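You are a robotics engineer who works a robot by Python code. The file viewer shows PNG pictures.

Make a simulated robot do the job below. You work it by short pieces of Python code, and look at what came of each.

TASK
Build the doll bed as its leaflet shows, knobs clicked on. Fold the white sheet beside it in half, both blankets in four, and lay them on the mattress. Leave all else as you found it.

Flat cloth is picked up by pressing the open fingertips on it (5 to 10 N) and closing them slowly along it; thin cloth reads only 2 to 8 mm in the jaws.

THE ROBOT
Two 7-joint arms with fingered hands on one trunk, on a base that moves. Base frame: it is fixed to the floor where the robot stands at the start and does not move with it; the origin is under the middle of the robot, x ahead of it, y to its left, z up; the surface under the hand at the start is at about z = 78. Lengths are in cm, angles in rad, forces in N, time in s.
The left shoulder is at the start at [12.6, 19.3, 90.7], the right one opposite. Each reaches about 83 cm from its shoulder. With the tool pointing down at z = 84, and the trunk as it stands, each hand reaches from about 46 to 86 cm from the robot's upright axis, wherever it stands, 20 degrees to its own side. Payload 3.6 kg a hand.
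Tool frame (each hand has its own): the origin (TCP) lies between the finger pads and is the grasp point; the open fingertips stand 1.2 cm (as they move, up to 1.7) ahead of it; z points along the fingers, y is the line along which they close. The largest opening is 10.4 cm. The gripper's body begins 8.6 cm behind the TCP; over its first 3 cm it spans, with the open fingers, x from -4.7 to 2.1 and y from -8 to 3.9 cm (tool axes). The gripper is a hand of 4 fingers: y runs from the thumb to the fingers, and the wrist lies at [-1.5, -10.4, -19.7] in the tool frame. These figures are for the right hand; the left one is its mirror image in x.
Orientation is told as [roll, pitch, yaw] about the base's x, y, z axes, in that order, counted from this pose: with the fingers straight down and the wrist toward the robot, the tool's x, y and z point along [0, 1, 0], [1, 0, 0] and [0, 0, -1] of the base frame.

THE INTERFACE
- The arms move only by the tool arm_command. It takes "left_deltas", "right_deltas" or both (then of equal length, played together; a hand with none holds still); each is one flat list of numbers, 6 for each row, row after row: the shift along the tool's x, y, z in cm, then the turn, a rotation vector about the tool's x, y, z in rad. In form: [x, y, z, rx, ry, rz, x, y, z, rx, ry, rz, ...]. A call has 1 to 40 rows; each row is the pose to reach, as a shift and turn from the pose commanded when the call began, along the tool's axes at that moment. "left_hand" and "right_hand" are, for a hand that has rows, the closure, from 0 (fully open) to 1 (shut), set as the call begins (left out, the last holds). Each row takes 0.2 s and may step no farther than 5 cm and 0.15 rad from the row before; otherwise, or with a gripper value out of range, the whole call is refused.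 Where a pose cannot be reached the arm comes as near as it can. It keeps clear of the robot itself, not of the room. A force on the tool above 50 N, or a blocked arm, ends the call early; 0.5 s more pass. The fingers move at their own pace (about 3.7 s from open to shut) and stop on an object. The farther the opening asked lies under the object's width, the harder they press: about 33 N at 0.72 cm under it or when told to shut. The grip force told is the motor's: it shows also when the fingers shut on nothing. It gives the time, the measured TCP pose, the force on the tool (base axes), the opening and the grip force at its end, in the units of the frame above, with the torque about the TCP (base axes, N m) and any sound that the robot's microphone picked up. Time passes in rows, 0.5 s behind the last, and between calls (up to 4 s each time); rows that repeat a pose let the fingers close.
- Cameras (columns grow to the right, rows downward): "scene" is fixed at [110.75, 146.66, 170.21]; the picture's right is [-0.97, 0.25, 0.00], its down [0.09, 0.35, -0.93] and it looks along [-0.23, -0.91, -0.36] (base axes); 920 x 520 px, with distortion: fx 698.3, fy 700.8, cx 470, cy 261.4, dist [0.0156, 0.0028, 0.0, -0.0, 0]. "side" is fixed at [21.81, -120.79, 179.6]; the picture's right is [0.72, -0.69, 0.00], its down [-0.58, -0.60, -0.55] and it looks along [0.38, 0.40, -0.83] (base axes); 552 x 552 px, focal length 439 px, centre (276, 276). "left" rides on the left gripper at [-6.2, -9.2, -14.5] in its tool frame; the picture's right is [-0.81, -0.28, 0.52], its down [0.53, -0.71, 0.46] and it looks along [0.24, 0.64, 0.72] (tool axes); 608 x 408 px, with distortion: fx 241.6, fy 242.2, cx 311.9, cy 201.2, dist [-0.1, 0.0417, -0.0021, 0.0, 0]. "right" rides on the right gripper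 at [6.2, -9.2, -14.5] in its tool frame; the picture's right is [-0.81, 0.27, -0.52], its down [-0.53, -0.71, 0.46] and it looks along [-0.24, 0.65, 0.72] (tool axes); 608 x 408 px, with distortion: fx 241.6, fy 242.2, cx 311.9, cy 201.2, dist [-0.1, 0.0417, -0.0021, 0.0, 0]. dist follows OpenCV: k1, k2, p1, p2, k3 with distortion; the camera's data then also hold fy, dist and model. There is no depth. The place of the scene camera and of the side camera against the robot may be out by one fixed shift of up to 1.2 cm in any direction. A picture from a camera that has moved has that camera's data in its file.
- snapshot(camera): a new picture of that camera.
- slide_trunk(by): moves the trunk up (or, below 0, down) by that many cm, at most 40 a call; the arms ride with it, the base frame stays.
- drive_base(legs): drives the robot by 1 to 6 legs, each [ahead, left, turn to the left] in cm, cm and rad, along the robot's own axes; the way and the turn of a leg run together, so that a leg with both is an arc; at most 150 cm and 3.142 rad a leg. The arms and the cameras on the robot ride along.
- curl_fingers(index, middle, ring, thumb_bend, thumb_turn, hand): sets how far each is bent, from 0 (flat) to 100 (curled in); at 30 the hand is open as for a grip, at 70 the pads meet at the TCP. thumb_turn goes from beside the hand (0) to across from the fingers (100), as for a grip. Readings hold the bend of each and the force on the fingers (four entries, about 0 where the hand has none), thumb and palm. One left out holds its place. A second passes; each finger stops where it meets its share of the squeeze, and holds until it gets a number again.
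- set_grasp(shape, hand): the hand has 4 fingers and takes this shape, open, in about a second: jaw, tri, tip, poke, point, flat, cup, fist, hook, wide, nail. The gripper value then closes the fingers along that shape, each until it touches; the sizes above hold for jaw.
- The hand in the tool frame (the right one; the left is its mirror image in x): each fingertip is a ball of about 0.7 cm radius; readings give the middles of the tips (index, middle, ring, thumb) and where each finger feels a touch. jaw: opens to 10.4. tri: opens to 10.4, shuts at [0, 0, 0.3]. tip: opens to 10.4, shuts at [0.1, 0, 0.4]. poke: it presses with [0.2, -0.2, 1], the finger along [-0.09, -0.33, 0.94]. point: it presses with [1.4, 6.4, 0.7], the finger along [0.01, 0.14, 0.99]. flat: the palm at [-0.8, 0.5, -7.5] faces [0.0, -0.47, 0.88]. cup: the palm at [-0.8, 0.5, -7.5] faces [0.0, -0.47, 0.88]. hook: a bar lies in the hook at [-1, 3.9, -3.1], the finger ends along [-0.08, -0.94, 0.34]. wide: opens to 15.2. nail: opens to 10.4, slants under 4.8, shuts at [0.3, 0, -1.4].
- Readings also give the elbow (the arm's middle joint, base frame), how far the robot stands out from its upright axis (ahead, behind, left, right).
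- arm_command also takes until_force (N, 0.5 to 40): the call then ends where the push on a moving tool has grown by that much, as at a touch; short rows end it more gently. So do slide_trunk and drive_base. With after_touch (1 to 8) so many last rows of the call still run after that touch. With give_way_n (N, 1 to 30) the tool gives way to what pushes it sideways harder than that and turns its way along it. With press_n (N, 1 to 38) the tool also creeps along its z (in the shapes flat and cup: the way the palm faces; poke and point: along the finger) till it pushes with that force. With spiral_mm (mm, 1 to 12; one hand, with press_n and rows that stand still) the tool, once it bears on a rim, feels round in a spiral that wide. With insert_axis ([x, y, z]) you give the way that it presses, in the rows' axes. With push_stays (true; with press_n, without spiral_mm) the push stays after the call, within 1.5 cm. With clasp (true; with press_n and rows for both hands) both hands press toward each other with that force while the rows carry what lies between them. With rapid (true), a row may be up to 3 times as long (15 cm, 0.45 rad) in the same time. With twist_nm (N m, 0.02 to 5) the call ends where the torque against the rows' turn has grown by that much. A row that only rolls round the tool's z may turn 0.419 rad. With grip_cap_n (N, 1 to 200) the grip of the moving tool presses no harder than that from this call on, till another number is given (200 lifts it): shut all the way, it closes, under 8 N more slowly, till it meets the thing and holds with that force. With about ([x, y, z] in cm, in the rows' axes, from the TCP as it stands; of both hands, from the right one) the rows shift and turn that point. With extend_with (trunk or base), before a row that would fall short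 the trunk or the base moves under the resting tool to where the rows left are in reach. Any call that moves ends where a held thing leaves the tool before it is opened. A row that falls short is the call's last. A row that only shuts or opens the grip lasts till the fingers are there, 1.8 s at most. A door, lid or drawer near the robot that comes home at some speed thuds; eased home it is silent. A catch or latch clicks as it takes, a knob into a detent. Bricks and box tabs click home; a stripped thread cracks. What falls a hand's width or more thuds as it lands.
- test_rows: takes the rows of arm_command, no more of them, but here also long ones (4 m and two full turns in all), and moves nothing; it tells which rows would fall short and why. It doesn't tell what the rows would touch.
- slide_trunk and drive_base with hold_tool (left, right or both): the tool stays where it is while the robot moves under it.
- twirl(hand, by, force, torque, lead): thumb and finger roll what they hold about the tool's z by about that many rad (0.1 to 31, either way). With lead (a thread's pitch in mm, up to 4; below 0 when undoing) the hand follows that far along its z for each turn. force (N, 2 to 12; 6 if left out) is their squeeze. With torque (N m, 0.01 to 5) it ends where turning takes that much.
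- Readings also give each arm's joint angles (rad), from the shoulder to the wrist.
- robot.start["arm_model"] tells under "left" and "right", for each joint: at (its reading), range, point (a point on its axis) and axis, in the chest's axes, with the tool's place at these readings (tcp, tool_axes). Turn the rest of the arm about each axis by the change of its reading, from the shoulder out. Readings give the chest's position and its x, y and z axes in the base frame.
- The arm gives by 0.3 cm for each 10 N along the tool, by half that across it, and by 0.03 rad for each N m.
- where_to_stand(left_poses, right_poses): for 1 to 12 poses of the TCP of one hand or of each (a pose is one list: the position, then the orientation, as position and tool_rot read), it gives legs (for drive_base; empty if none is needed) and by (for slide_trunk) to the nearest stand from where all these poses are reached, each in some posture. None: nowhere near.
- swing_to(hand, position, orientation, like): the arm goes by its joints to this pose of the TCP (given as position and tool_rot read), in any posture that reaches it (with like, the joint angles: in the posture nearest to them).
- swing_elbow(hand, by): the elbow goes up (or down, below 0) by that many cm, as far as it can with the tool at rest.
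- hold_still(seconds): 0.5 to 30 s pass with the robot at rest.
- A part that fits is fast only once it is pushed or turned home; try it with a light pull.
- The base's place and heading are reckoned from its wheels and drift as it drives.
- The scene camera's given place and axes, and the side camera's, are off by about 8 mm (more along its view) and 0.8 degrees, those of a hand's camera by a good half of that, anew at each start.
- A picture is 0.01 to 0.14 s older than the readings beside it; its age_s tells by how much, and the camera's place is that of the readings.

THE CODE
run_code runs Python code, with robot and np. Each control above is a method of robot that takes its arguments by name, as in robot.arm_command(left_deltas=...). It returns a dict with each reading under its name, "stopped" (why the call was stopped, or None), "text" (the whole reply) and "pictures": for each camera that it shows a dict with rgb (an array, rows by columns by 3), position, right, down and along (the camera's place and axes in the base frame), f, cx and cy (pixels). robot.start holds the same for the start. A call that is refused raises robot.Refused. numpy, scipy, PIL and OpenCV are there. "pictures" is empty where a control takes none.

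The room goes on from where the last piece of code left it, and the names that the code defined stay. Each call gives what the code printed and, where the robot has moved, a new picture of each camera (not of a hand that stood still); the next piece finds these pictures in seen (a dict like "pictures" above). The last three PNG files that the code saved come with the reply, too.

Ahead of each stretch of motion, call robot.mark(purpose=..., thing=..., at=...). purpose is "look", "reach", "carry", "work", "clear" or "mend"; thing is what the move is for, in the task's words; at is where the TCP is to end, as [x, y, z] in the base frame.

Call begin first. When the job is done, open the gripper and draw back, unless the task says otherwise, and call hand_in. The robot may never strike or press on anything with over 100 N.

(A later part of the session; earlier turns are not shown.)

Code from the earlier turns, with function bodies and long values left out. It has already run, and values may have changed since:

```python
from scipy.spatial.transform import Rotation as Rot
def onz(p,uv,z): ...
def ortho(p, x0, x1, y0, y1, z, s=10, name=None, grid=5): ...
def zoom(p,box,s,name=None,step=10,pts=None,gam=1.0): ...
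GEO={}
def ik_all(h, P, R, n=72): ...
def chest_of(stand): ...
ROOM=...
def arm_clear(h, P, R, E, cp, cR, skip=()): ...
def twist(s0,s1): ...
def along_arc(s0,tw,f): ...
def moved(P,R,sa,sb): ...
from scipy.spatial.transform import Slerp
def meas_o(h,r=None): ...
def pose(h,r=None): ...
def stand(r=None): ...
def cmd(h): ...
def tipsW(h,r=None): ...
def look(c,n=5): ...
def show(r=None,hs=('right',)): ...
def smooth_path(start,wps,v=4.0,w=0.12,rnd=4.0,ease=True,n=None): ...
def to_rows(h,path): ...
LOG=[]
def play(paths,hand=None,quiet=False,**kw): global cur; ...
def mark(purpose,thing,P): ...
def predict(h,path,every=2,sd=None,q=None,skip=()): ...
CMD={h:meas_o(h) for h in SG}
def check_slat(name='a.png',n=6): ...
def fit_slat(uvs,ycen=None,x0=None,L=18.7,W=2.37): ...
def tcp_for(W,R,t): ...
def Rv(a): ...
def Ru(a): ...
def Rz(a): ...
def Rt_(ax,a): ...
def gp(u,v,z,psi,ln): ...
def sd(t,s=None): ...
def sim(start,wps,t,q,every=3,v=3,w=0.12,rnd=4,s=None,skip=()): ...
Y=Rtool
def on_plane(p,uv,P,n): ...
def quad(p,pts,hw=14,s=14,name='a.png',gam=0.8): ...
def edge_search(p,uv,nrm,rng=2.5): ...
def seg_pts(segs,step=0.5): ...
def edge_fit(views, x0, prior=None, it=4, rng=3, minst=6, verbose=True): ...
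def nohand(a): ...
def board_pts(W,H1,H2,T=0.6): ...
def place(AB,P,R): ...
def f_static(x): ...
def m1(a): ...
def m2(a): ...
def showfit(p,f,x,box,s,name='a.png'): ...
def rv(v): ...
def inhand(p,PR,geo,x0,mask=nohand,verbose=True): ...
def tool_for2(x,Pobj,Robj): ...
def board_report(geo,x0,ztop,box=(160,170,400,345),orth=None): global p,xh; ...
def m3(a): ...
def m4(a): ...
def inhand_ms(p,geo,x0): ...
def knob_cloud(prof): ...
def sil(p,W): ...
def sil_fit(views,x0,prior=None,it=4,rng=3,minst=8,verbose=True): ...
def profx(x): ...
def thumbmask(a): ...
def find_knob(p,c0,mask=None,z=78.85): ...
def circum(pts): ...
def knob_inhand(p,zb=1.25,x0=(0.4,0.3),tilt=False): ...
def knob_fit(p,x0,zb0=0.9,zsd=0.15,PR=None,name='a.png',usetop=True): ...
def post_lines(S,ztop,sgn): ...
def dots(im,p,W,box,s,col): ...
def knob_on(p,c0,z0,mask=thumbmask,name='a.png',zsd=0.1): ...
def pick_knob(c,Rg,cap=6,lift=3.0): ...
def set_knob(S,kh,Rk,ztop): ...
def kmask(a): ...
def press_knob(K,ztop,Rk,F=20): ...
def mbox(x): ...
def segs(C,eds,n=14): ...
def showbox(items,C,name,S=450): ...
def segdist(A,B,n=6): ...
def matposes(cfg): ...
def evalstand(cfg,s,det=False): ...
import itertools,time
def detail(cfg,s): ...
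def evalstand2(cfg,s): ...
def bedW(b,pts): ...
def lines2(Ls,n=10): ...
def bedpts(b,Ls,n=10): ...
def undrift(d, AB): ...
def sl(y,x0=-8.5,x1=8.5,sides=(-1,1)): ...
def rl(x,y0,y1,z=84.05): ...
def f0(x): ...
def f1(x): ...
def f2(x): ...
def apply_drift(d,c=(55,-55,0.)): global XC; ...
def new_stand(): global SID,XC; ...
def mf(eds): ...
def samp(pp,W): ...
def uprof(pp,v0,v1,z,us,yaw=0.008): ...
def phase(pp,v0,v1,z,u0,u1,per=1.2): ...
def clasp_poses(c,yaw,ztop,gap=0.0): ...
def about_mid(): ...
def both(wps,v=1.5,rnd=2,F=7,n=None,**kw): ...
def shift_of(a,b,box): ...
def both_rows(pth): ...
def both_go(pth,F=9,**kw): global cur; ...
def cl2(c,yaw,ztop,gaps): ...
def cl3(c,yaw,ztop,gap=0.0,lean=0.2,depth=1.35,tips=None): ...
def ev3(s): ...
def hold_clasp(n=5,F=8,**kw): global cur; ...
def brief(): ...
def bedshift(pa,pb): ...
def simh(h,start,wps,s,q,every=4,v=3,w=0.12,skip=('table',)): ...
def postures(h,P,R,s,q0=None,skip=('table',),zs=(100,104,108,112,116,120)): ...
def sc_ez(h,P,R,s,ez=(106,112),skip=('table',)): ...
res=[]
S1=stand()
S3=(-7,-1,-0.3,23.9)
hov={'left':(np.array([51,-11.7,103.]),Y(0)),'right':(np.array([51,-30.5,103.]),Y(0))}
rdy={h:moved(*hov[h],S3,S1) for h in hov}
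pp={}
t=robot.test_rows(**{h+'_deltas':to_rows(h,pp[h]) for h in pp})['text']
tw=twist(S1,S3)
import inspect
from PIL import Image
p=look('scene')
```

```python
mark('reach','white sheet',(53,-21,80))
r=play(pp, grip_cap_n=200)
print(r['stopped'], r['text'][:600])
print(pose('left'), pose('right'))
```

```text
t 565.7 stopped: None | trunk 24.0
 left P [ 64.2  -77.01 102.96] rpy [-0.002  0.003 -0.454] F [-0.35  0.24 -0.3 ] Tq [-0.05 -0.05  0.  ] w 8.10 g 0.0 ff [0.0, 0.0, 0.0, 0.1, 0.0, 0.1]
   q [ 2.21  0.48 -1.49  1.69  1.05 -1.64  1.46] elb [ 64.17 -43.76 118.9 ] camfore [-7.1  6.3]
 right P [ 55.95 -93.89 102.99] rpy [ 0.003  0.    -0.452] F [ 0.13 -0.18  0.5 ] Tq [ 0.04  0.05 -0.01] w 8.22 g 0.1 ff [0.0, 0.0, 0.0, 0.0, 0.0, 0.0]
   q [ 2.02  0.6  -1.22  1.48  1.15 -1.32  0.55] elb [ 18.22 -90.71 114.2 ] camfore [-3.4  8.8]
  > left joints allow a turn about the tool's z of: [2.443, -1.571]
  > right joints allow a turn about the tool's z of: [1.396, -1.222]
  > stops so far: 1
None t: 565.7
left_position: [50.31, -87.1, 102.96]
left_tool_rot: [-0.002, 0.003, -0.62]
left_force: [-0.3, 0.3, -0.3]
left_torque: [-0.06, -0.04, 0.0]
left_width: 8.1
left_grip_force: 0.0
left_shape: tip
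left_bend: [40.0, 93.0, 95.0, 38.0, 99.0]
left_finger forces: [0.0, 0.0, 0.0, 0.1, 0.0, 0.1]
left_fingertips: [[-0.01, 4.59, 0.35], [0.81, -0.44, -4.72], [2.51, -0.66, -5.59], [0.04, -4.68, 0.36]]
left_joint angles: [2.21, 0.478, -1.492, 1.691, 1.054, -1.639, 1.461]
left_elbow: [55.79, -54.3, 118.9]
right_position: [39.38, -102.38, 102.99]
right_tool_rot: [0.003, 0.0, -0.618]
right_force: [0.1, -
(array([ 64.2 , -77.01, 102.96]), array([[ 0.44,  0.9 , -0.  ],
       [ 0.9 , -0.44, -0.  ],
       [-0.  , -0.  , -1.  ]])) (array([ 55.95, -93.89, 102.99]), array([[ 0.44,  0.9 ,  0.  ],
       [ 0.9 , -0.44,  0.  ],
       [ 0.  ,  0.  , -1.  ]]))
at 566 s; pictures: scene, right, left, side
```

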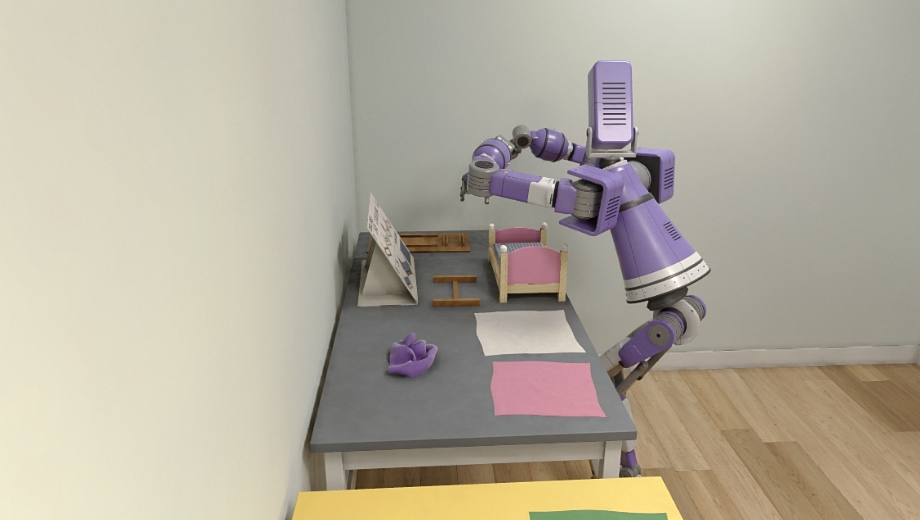

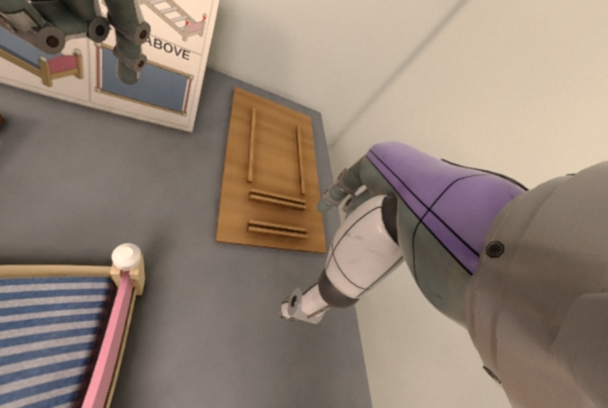

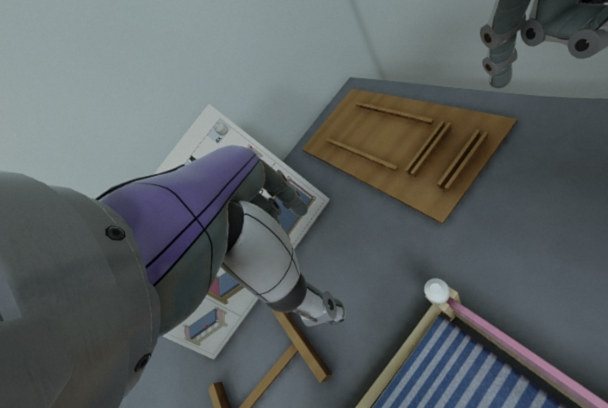

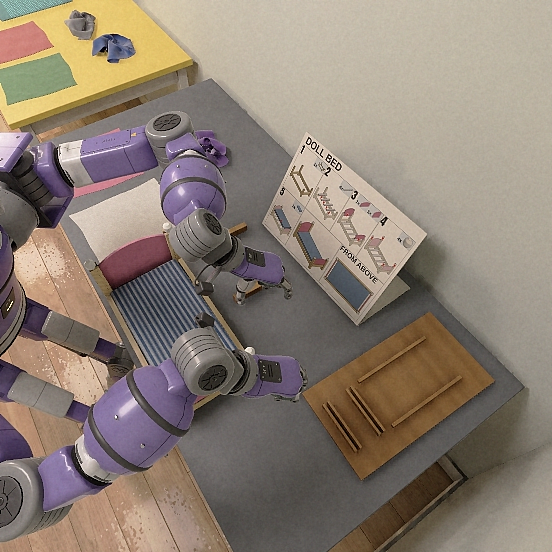

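```python
for h in ('left','right'):
    r=robot.set_grasp(shape='jaw',hand=h); upd=None
```

```text
at 568 s; pictures: scene, right, left, side
```

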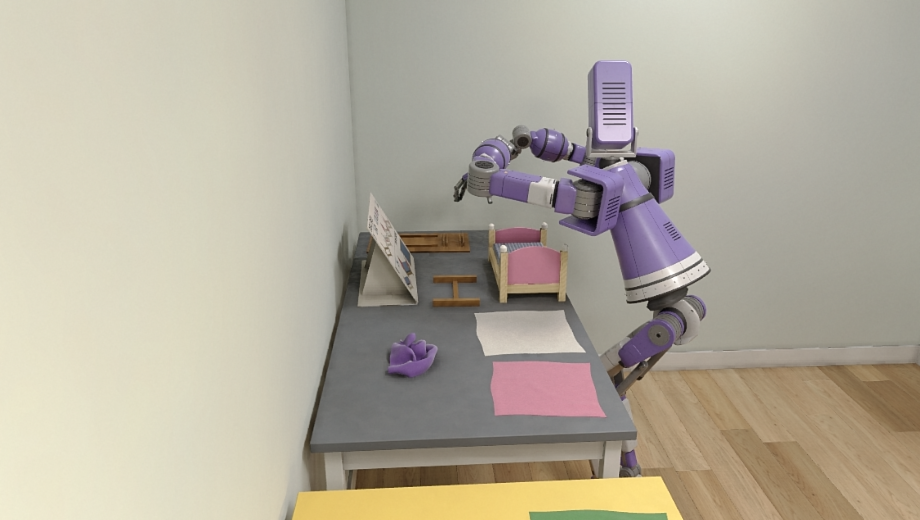

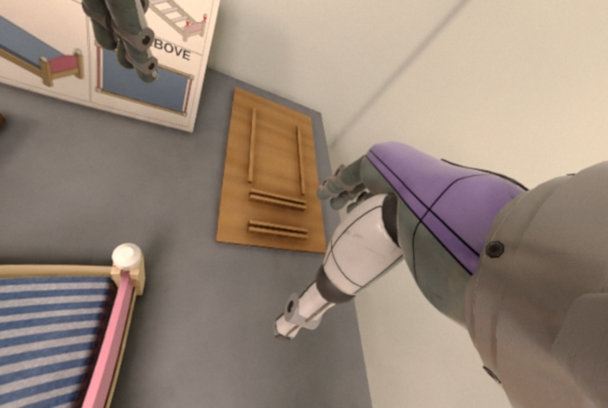

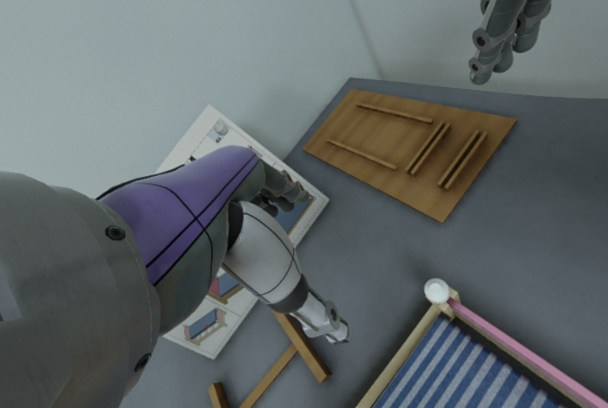

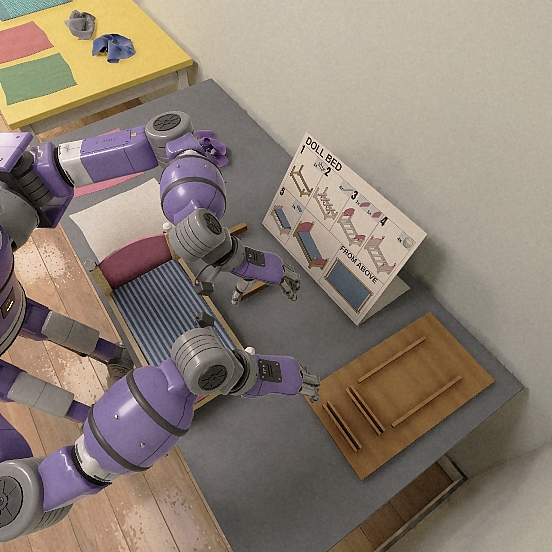

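```python
cur=r
# clearance along the arc
s0=stand()
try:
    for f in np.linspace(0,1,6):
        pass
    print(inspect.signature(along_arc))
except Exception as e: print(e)
tw=twist(s0,S3); print(tw)
cur=robot.drive_base(legs=[[float(x) for x in tw]]); LOG.append(cur['text'])
new_stand()
for h in ('left','right'): CMD[h]=meas_o(h)
show(hs=('left','right')); print(stand())
```

```text
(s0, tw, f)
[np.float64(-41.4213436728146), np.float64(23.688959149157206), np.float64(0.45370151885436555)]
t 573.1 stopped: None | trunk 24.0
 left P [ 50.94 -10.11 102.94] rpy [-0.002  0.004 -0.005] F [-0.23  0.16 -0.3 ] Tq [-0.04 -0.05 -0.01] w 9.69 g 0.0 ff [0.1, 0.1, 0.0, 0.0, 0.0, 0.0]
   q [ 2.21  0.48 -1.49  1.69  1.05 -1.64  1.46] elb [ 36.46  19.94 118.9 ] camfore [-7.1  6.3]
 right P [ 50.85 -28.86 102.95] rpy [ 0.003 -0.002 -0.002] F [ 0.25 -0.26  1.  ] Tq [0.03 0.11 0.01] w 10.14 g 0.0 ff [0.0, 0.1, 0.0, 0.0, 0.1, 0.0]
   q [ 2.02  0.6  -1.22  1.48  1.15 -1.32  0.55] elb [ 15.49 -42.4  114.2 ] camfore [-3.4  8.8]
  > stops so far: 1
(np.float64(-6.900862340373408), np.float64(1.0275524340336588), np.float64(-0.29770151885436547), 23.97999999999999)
at 573 s; pictures: scene, right, left, side
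```

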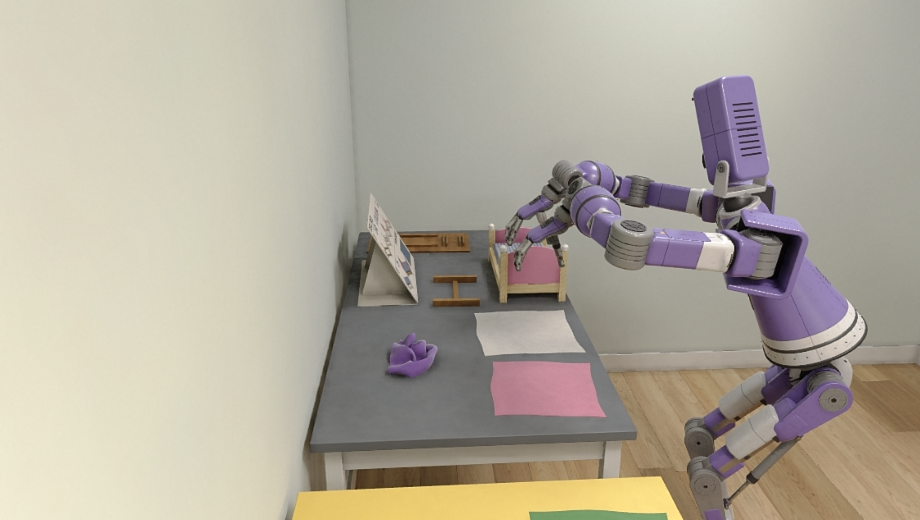

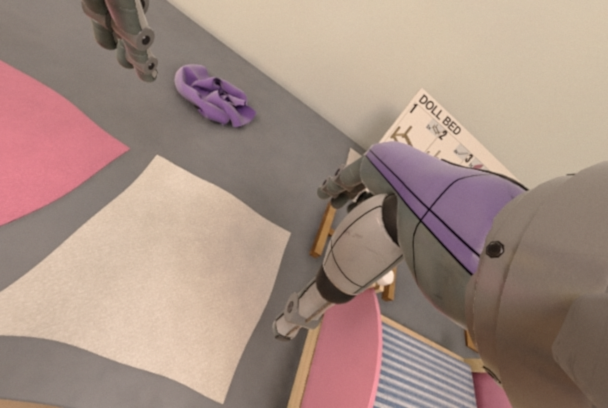

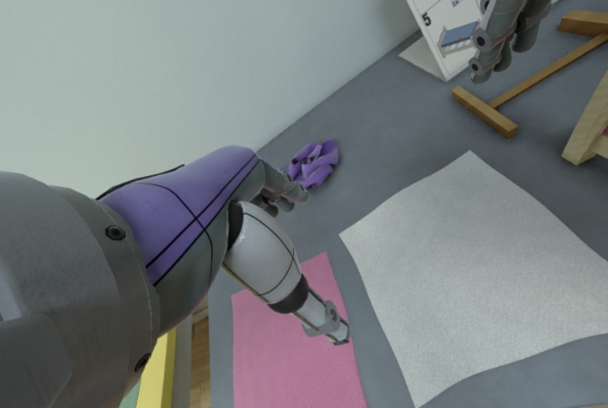

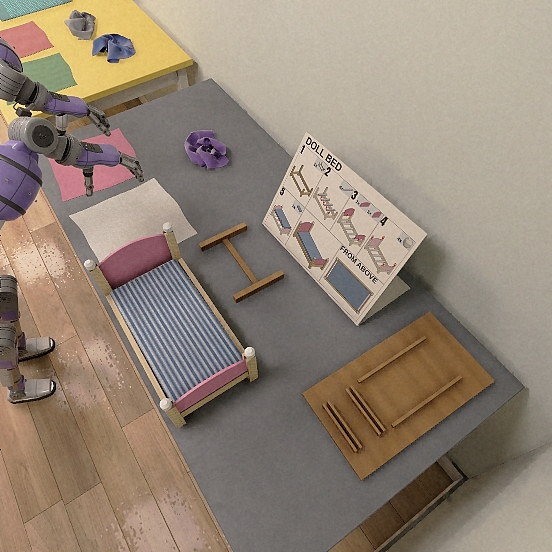

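```python
pl=look('left'); pr=look('right'); ps=look('side')
ortho(pl,30,100,-50,30,78.1,s=11,name='ol.png',grid=5)
ortho(pr,30,100,-50,30,78.1,s=11,name='or.png',grid=5)
ortho(ps,30,100,-50,30,78.1,s=11,name='os.png',grid=5)
```

```text
at 582 s; pictures: ol.png, or.png, os.png
```

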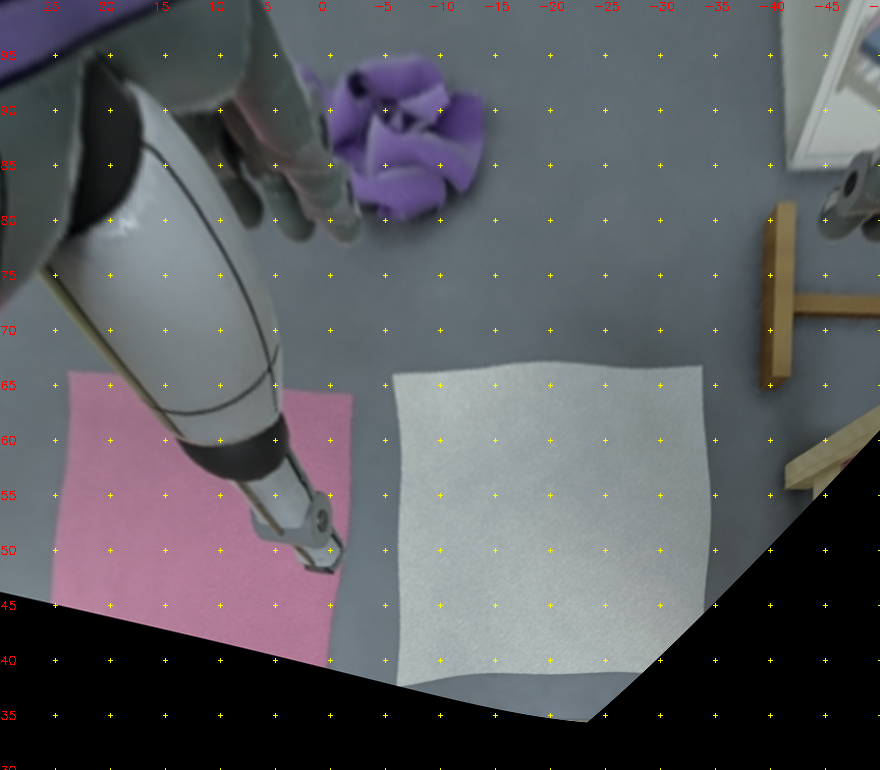

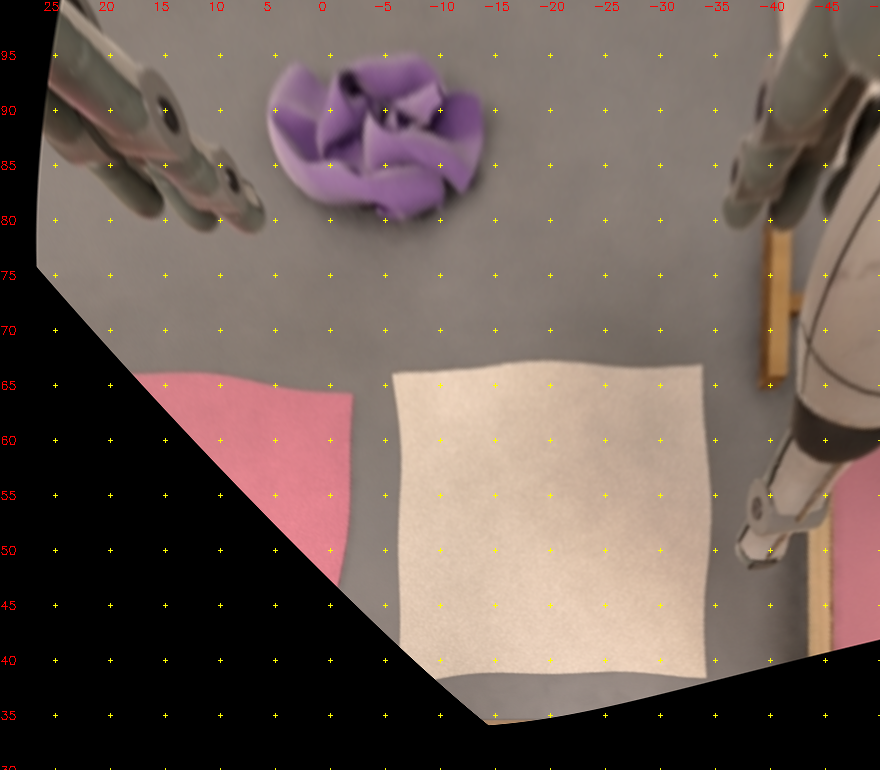

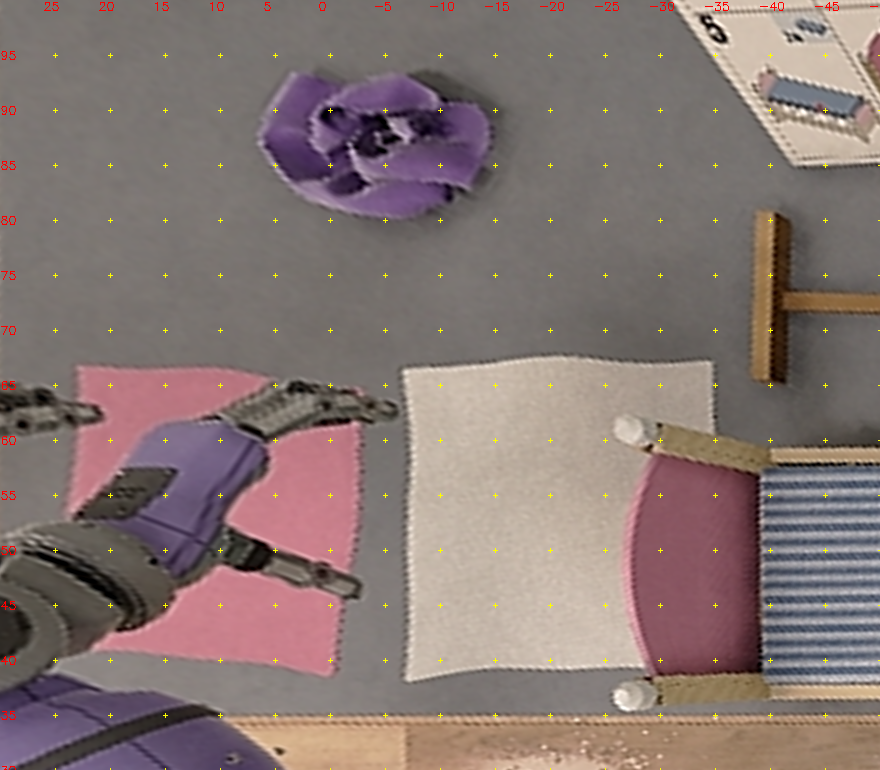

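```python
apply_drift([0.5,-1.05,0.0])
for h in ('left','right'): CMD[h]=meas_o(h)
print(pose('left')[0],pose('right')[0],stand())
G={'left':np.array([52.85,-11.7,79.9]),'right':np.array([53.15,-30.4,79.9])}
pa={}
for h in G:
    pa[h]=smooth_path(cmd(h),[(G[h]+[0,0,8],Y(0)),(G[h],Y(0))],v=3.0)
    print(h,len(pa[h])); predict(h,pa[h],every=2,skip=('table',))
print(robot.test_rows(left_deltas=to_rows('left',pa['left']),right_deltas=to_rows('right',pa['right']))['text'] if len(pa['left'])==len(pa['right']) else 'len differ')
```

```text
[ 51.44 -11.16 102.94] [ 51.35 -29.91 102.95] (np.float64(-6.400862340373408), np.float64(-0.022447565966341232), np.float64(-0.29770151885436547), 23.97999999999999)
left 10
0 [ 51.51 -11.19 102.16] [ 2.18  0.47 -1.53  1.68  1.06 -1.6   1.47] elb [ 36.75  18.86 119.06] room 29.7 self 8.4 dq 0.04 cam [-7.3  6. ]
2 [ 51.99 -11.37  97.05] [ 2.08  0.47 -1.56  1.68  0.96 -1.55  1.51] elb [ 36.99  18.75 116.14] room 26.7 self 8.4 dq 0.05 cam [-7.7  5.5]
4 [ 52.52 -11.57  91.44] [ 1.97  0.45 -1.6   1.64  0.86 -1.48  1.54] elb [ 36.96  18.38 112.89] room 24.2 self 8.4 dq 0.05 cam [-8.1  4.9]
6 [ 52.85 -11.7   85.82] [ 1.87  0.43 -1.63  1.59  0.75 -1.41  1.56] elb [ 36.58  17.85 109.65] room 22.8 self 8.5 dq 0.05 cam [-8.4  4.3]
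8 [ 52.85 -11.7   80.68] [ 1.77  0.41 -1.65  1.52  0.66 -1.34  1.59] elb [ 35.95  17.29 106.73] room 22.6 self 8.5 dq 0.04 cam [-8.7  3.7]
9 [ 52.85 -11.7   79.9 ] [ 1.75  0.4  -1.65  1.5   0.65 -1.32  1.59] elb [ 35.82  17.18 106.29] room 22.6 self 8.5 dq 0.01 cam [-8.8  3.6]
right 10
0 [ 51.45 -29.94 102.17] [ 1.98  0.61 -1.24  1.48  1.15 -1.29  0.55] elb [ 15.74 -43.41 114.13] room 16.9 self 10.3 dq 0.04 cam [-3.5  8.8]
2 [ 52.06 -30.1   97.06] [ 1.88  0.61 -1.25  1.47  1.08 -1.21  0.55] elb [ 15.62 -43.25 111.38] room 13.0 self 10.5 dq 0.05 cam [-3.9  8.7]
4 [ 52.73 -30.29  91.46] [ 1.77  0.59 -1.26  1.42  1.01 -1.12  0.54] elb [ 15.56 -42.65 108.54] room 9.0 self 10.4 dq 0.05 cam [-4.1  8.5]
6 [ 53.15 -30.4   85.83] [ 1.68  0.56 -1.27  1.35  0.94 -1.02  0.53] elb [ 15.48 -41.75 105.83] room 5.5 self 10.2 dq 0.05 cam [-4.4  8.4]
8 [ 53.15 -30.4   80.68] [ 1.59  0.53 -1.28  1.27  0.88 -0.92  0.52] elb [ 15.3  -40.73 103.44] room 3.3 self 10.0 dq 0.05 cam [-4.6  8.3]
9 [ 53.15 -30.4   79.9 ] [ 1.58  0.52 -1.28  1.26  0.88 -0.9   0.51] elb [ 15.29 -40.53 103.09] room 3.1 self 9.9 dq 0.02 cam [-4.6  8.3]
every row is in reach
left fingertips at the last pose, as now bent (base frame): [[55.1, -21.2, 79.6], [55.6, -19.5, 79.5], [56.0, -17.9, 79.9], [43.7, -18.6, 79.8]]
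right fingertips at the last pose, as now bent (base frame): [[52.6, -38.5, 79.6], [52.4, -40.2, 79.5], [52.2, -41.9, 79.9], [41.0, -37.2, 79.7]]
at 584 s; pictures: scene, side
```

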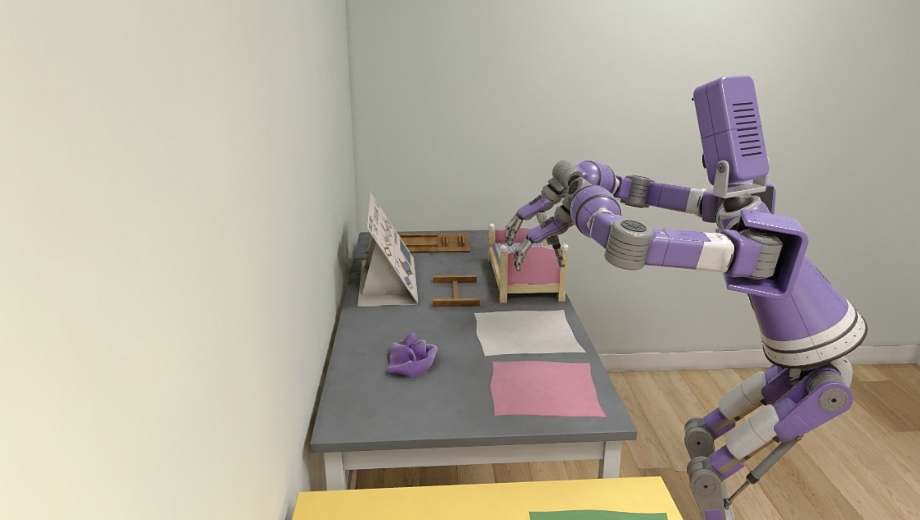

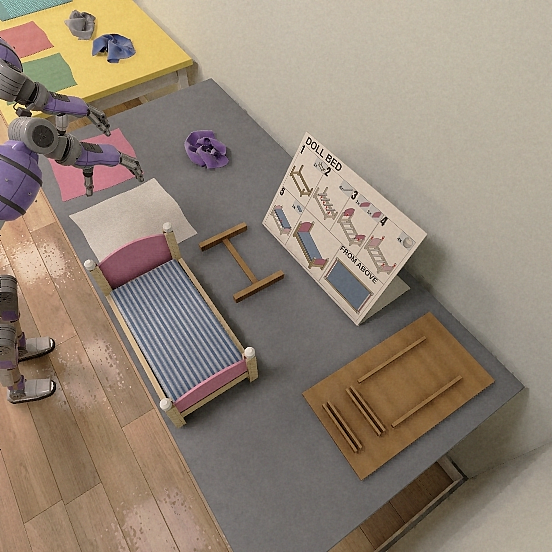

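```python
mark('reach','white sheet',(53,-21,79.3))
r=play(pa,{'left':0.2,'right':0.2})
for h in G: print(h,np.round(tipsW(h),2))
```

```text
t 587.8 stopped: None | trunk 23.9
 left P [ 52.81 -11.59  79.89] rpy [ 0.    -0.002  0.002] F [-0.43  0.13 -0.4 ] Tq [-0.03 -0.08  0.  ] w 8.22 g 0.0 ff [0.0, 0.0, 0.0, 0.1, 0.0, 0.0]
   q [ 1.83  0.41 -1.71  1.52  0.67 -1.31  1.63] elb [ 36.24  17.14 107.2 ] camfore [-8.9  3.3]
 right P [ 53.07 -30.4   79.9 ] rpy [ 0.002 -0.002  0.   ] F [ 0.53 -0.11  0.8 ] Tq [0.03 0.14 0.01] w 8.31 g 0.2 ff [0.0, 0.0, 0.0, 0.0, 0.0, 0.0]
   q [ 1.65  0.53 -1.34  1.27  0.9  -0.88  0.55] elb [ 15.37 -41.01 103.7 ] camfore [-4.9  8.1]
  > left joints allow a turn about the tool's z of: [1.047, -1.396]
  > right joints allow a turn about the tool's z of: [1.222, -1.047]
  > stops so far: 1
left [[ 57.55 -12.21  79.4 ]
 [ 57.62 -10.46  79.52]
 [ 57.71  -8.89  79.92]
 [ 47.8  -11.52  79.54]]
right [[ 58.05 -29.81  79.57]
 [ 57.96 -31.52  79.5 ]
 [ 58.03 -33.25  80.01]
 [ 48.16 -30.37  79.58]]
at 588 s; pictures: scene, right, left, side
```

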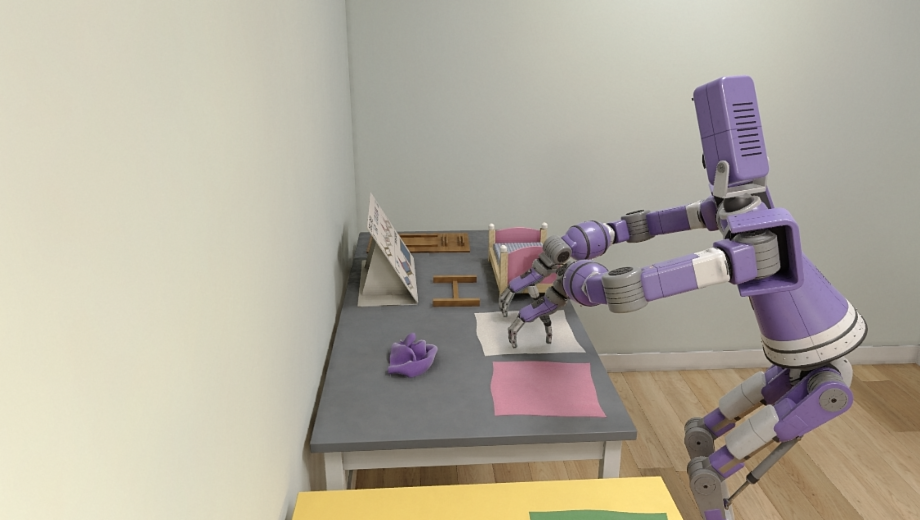

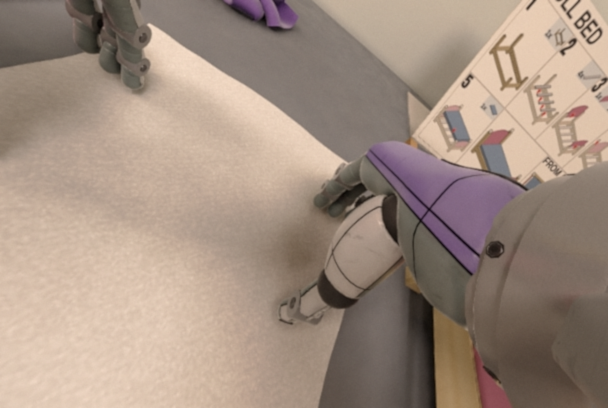

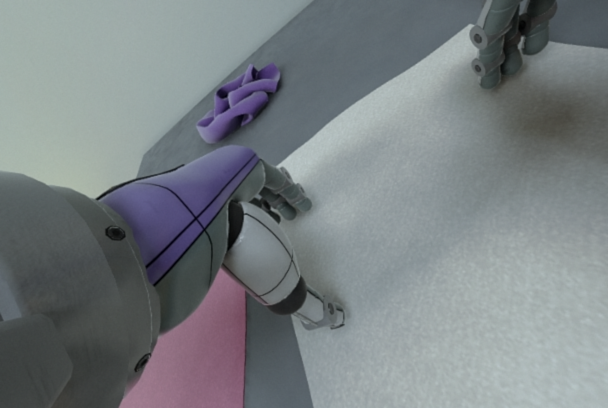

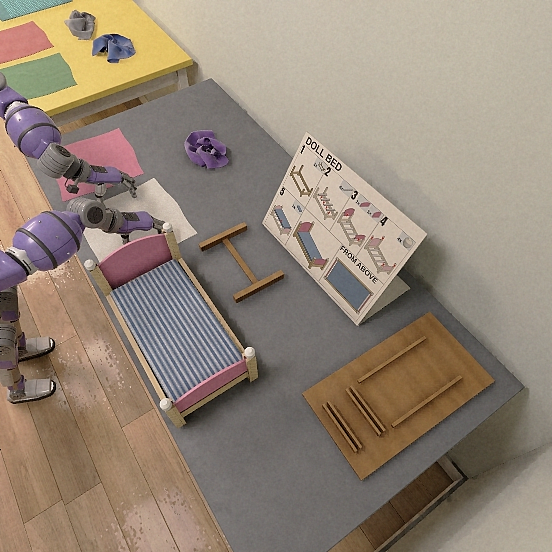

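```python
def still(hs,n): return {h:[cmd(h)]*n for h in hs}
BH=('left','right')
mark('work','white sheet',(53,-21,79.1))
r=play(still(BH,6),press_n=6)
for h in G: print(h,np.round(tipsW(h),2))
if not r['stopped'] and min(cur['left_force'][2],cur['right_force'][2])>3.5:
    r=play(still(BH,17),{'left':1,'right':1},press_n=6)
    for h in G: print(h,np.round(tipsW(h),2))
```

```text
t 589.4 stopped: None | trunk 24.0
 left P [ 52.88 -11.56  79.15] rpy [ 0.    -0.011  0.005] F [-0.98  1.55  6.9 ] Tq [ 0.02 -0.25  0.03] w 8.19 g 0.1 ff [0.0, 0.0, 0.0, 0.1, 0.0, 0.1]
   q [ 1.81  0.41 -1.71  1.51  0.65 -1.3   1.64] elb [ 36.15  17.03 106.7 ] camfore [-8.9  3.2]
 right P [ 53.1  -30.36  79.17] rpy [-0.    -0.009  0.   ] F [-0.01 -0.51  4.4 ] Tq [ 0.02 -0.03  0.01] w 8.28 g 0.2 ff [0.1, 0.0, 0.1, 0.1, 0.0, 0.0]
   q [ 1.64  0.52 -1.34  1.25  0.88 -0.86  0.55] elb [ 15.42 -40.7  103.3 ] camfore [-4.9  8.1]
  > left_mean force: [-0.38, 0.62, 2.92]
  > right_mean force: [0.45, -0.36, 1.66]
  > left joints allow a turn about the tool's z of: [1.047, -1.396]
  > right joints allow a turn about the tool's z of: [1.222, -0.873]
  > stops so far: 1
left [[ 57.83 -12.18  78.84]
 [ 57.71 -10.38  78.86]
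 [ 57.77  -8.84  79.22]
 [ 47.87 -11.51  78.75]]
right [[ 58.08 -29.77  78.87]
 [ 58.   -31.48  78.8 ]
 [ 58.06 -33.21  79.32]
 [ 48.2  -30.33  78.82]]
t 597.0 stopped: None | trunk 24.0
 left P [ 52.74 -11.68  79.25] rpy [-0.005 -0.003  0.002] F [-1.43 -0.55  5.9 ] Tq [-0.03  0.    0.01] w 0.00 g 33.4 ff [0.2, 0.0, 0.1, 0.1, 0.0, 0.0]
   q [ 1.81  0.41 -1.7   1.51  0.66 -1.3   1.63] elb [ 36.15  17.03 106.7 ] camfore [-8.9  3.2]
 right P [ 53.11 -30.36  79.28] rpy [ 0.002 -0.005  0.   ] F [-0.33  0.15  6.2 ] Tq [0.01 0.12 0.01] w 0.00 g 32.5 ff [0.0, 0.0, 0.0, 0.0, 0.1, 0.0]
   q [ 1.64  0.52 -1.34  1.25  0.89 -0.87  0.54] elb [ 15.42 -40.7  103.3 ] camfore [-4.9  8.1]
  > left_mean force: [-1.49, -0.36, 5.9]
  > right_mean force: [-0.13, 0.35, 5.99]
  > left joints allow a turn about the tool's z of: [1.047, -1.396]
  > right joints allow a turn about the tool's z of: [1.222, -0.873]
  > stops so far: 1
left [[ 52.99 -12.28  78.84]
 [ 53.08 -10.67  78.86]
 [ 52.77  -8.98  79.22]
 [ 51.63 -11.67  78.95]]
right [[ 53.29 -29.79  78.88]
 [ 53.31 -31.3   79.02]
 [ 53.18 -33.11  79.3 ]
 [ 52.02 -30.3   78.92]]
at 597 s; pictures: scene, right, left, side
```

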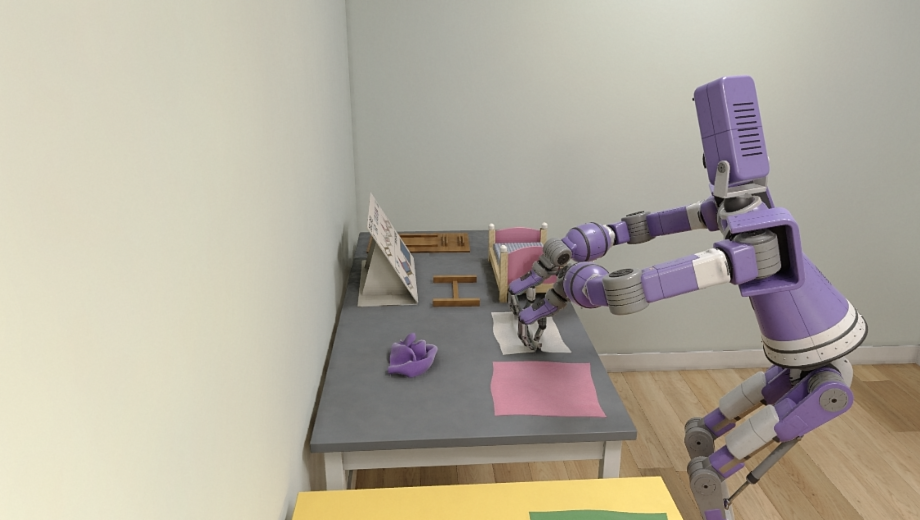

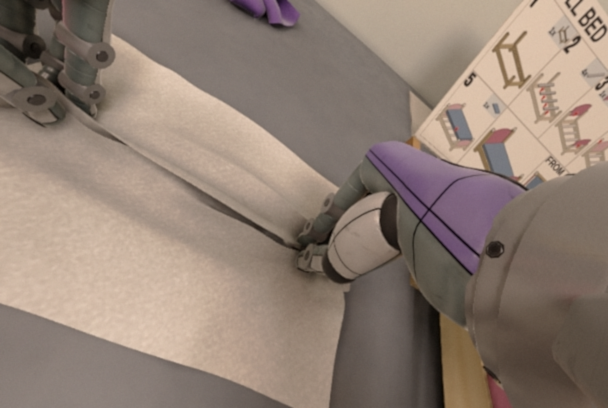

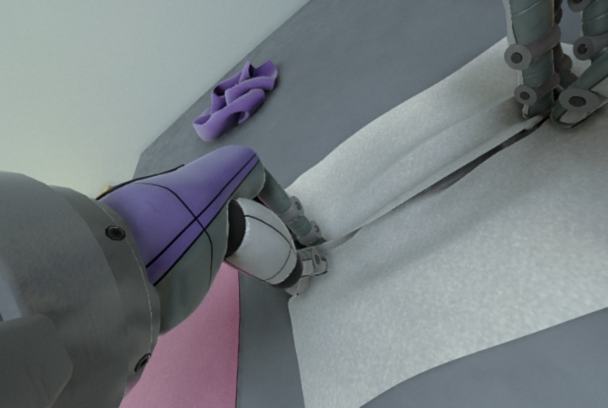

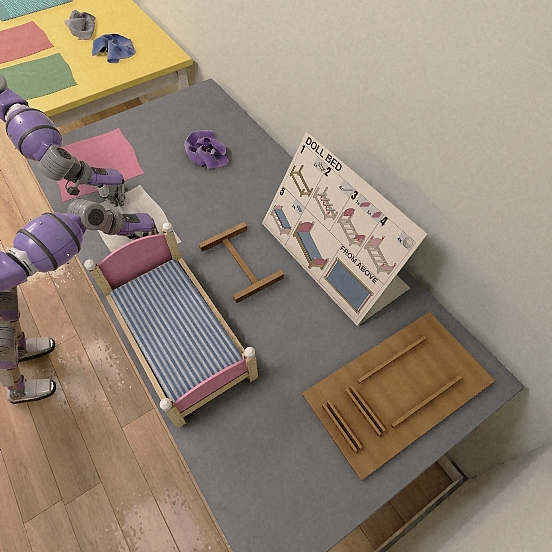

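```python
pl=look('left',3); pr=look('right',3); pc=look('scene',3)
zoom(pl,(240,20,608,330),3,'zl.png',step=50)
zoom(pr,(0,20,368,330),3,'zr.png',step=50)
zoom(pc,(470,270,600,370),8,'zc.png',step=20)
for h,p,px in (('left',pl,[(288,297),(400,392),(490,342),(600,310),(287,188),(400,133),(500,42)]),('right',pr,[(345,290),(0,305),(180,357),(325,405),(330,190),(200,95),(120,35)])):
    print(h,[tuple(np.round(onz(p,x,78.1)[:2],1)) for x in px])
print(cur['text'])
```

```text
left [(array([50.7, -7.9, 78.1]),), (array([ 42.8, -13.5,  78.1]),), (array([ 43.4, -18.9,  78.1]),), (array([ 43.2, -23.5,  78.1]),), (array([ 61.3, -10.5,  78.1]),), (array([ 59.1, -22.4,  78.1]),), (array([ 61.6, -33.6,  78.1]),)]
right [(array([ 52. , -34.8,  78.1]),), (array([ 43.2, -17.8,  78.1]),), (array([ 43.7, -25.5,  78.1]),), (array([ 44. , -35.2,  78.1]),), (array([ 60.8, -30.7,  78.1]),), (array([ 61.4, -15.6,  78.1]),), (array([61.9, -7.6, 78.1]),)]
t: 597.0
left_position: [49.5, -19.66, 79.25]
left_tool_rot: [-0.005, -0.003, -0.164]
left_force: [-1.5, -0.3, 5.9]
left_mean force: [-1.49, -0.36, 5.9]
left_torque: [-0.03, 0.01, 0.01]
left_width: 0.0
left_grip_force: 33.4
left_shape: jaw
left_bend: [70.0, 71.0, 72.0, 69.0, 100.0]
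left_finger forces: [0.2, 0.0, 0.1, 0.1, 0.0, 0.0]
left_fingertips: [[-0.59, 0.25, 0.41], [1.02, 0.35, 0.39], [2.7, 0.04, 0.02], [0.02, -1.11, 0.3]]
left_joint angles: [1.813, 0.408, -1.702, 1.51, 0.658, -1.299, 1.634]
left_elbow: [37.9, 11.4, 106.7]
right_position: [46.78, -38.14, 79.28]
right_tool_rot: [0.002, -0.005, -0.166]
right_force: [-0.3, 0.2, 6.2]
right_mean force: [-0.13, 0.35, 5.99]
right_torque: [0.03, 0.12, 0.01]
right_width: 0.0
right_grip_force: 32.5
right_shape: jaw
right_bend: [70.0, 71.0, 72.0, 69.0, 100.0]
right_finger forces: [0.0, 0.0, 0.0, 0.0, 0.1, 0.0]
right_fingertips: [[0.57, 0.18, 0.4], [-0.94, 0.2, 0.26], [-2.75, 0.07, -0.03], [0.06, -1.09, 0.35]]
right_joint angles: [1.639, 0.52, -1.339, 1.253, 0.887, -0.867, 0.543]
right_elbow: [7.9, -42.1, 103.3]
left joints allow a turn about the tool's z of: [1.047, -1.396]
right joints allow a turn about the tool's z of: [1.222, -0.873]
trunk travel left (down, up): [-38.4, 15.2]
robot x, y, heading: [-6.91, 1.67, -0.464]
stands out: [71.0, 26.0, 36.0, 40.0]
chest position: [-2.38, -0.75, 116.0]
chest axes: [[0.7772, -0.393, -0.4915], [0.4512, 0.8924, 0.0], [0.4386, -0.2218, 0.8709]]
stops so far: 1
at 597 s; pictures: zl.png, zr.png, zc.png
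```

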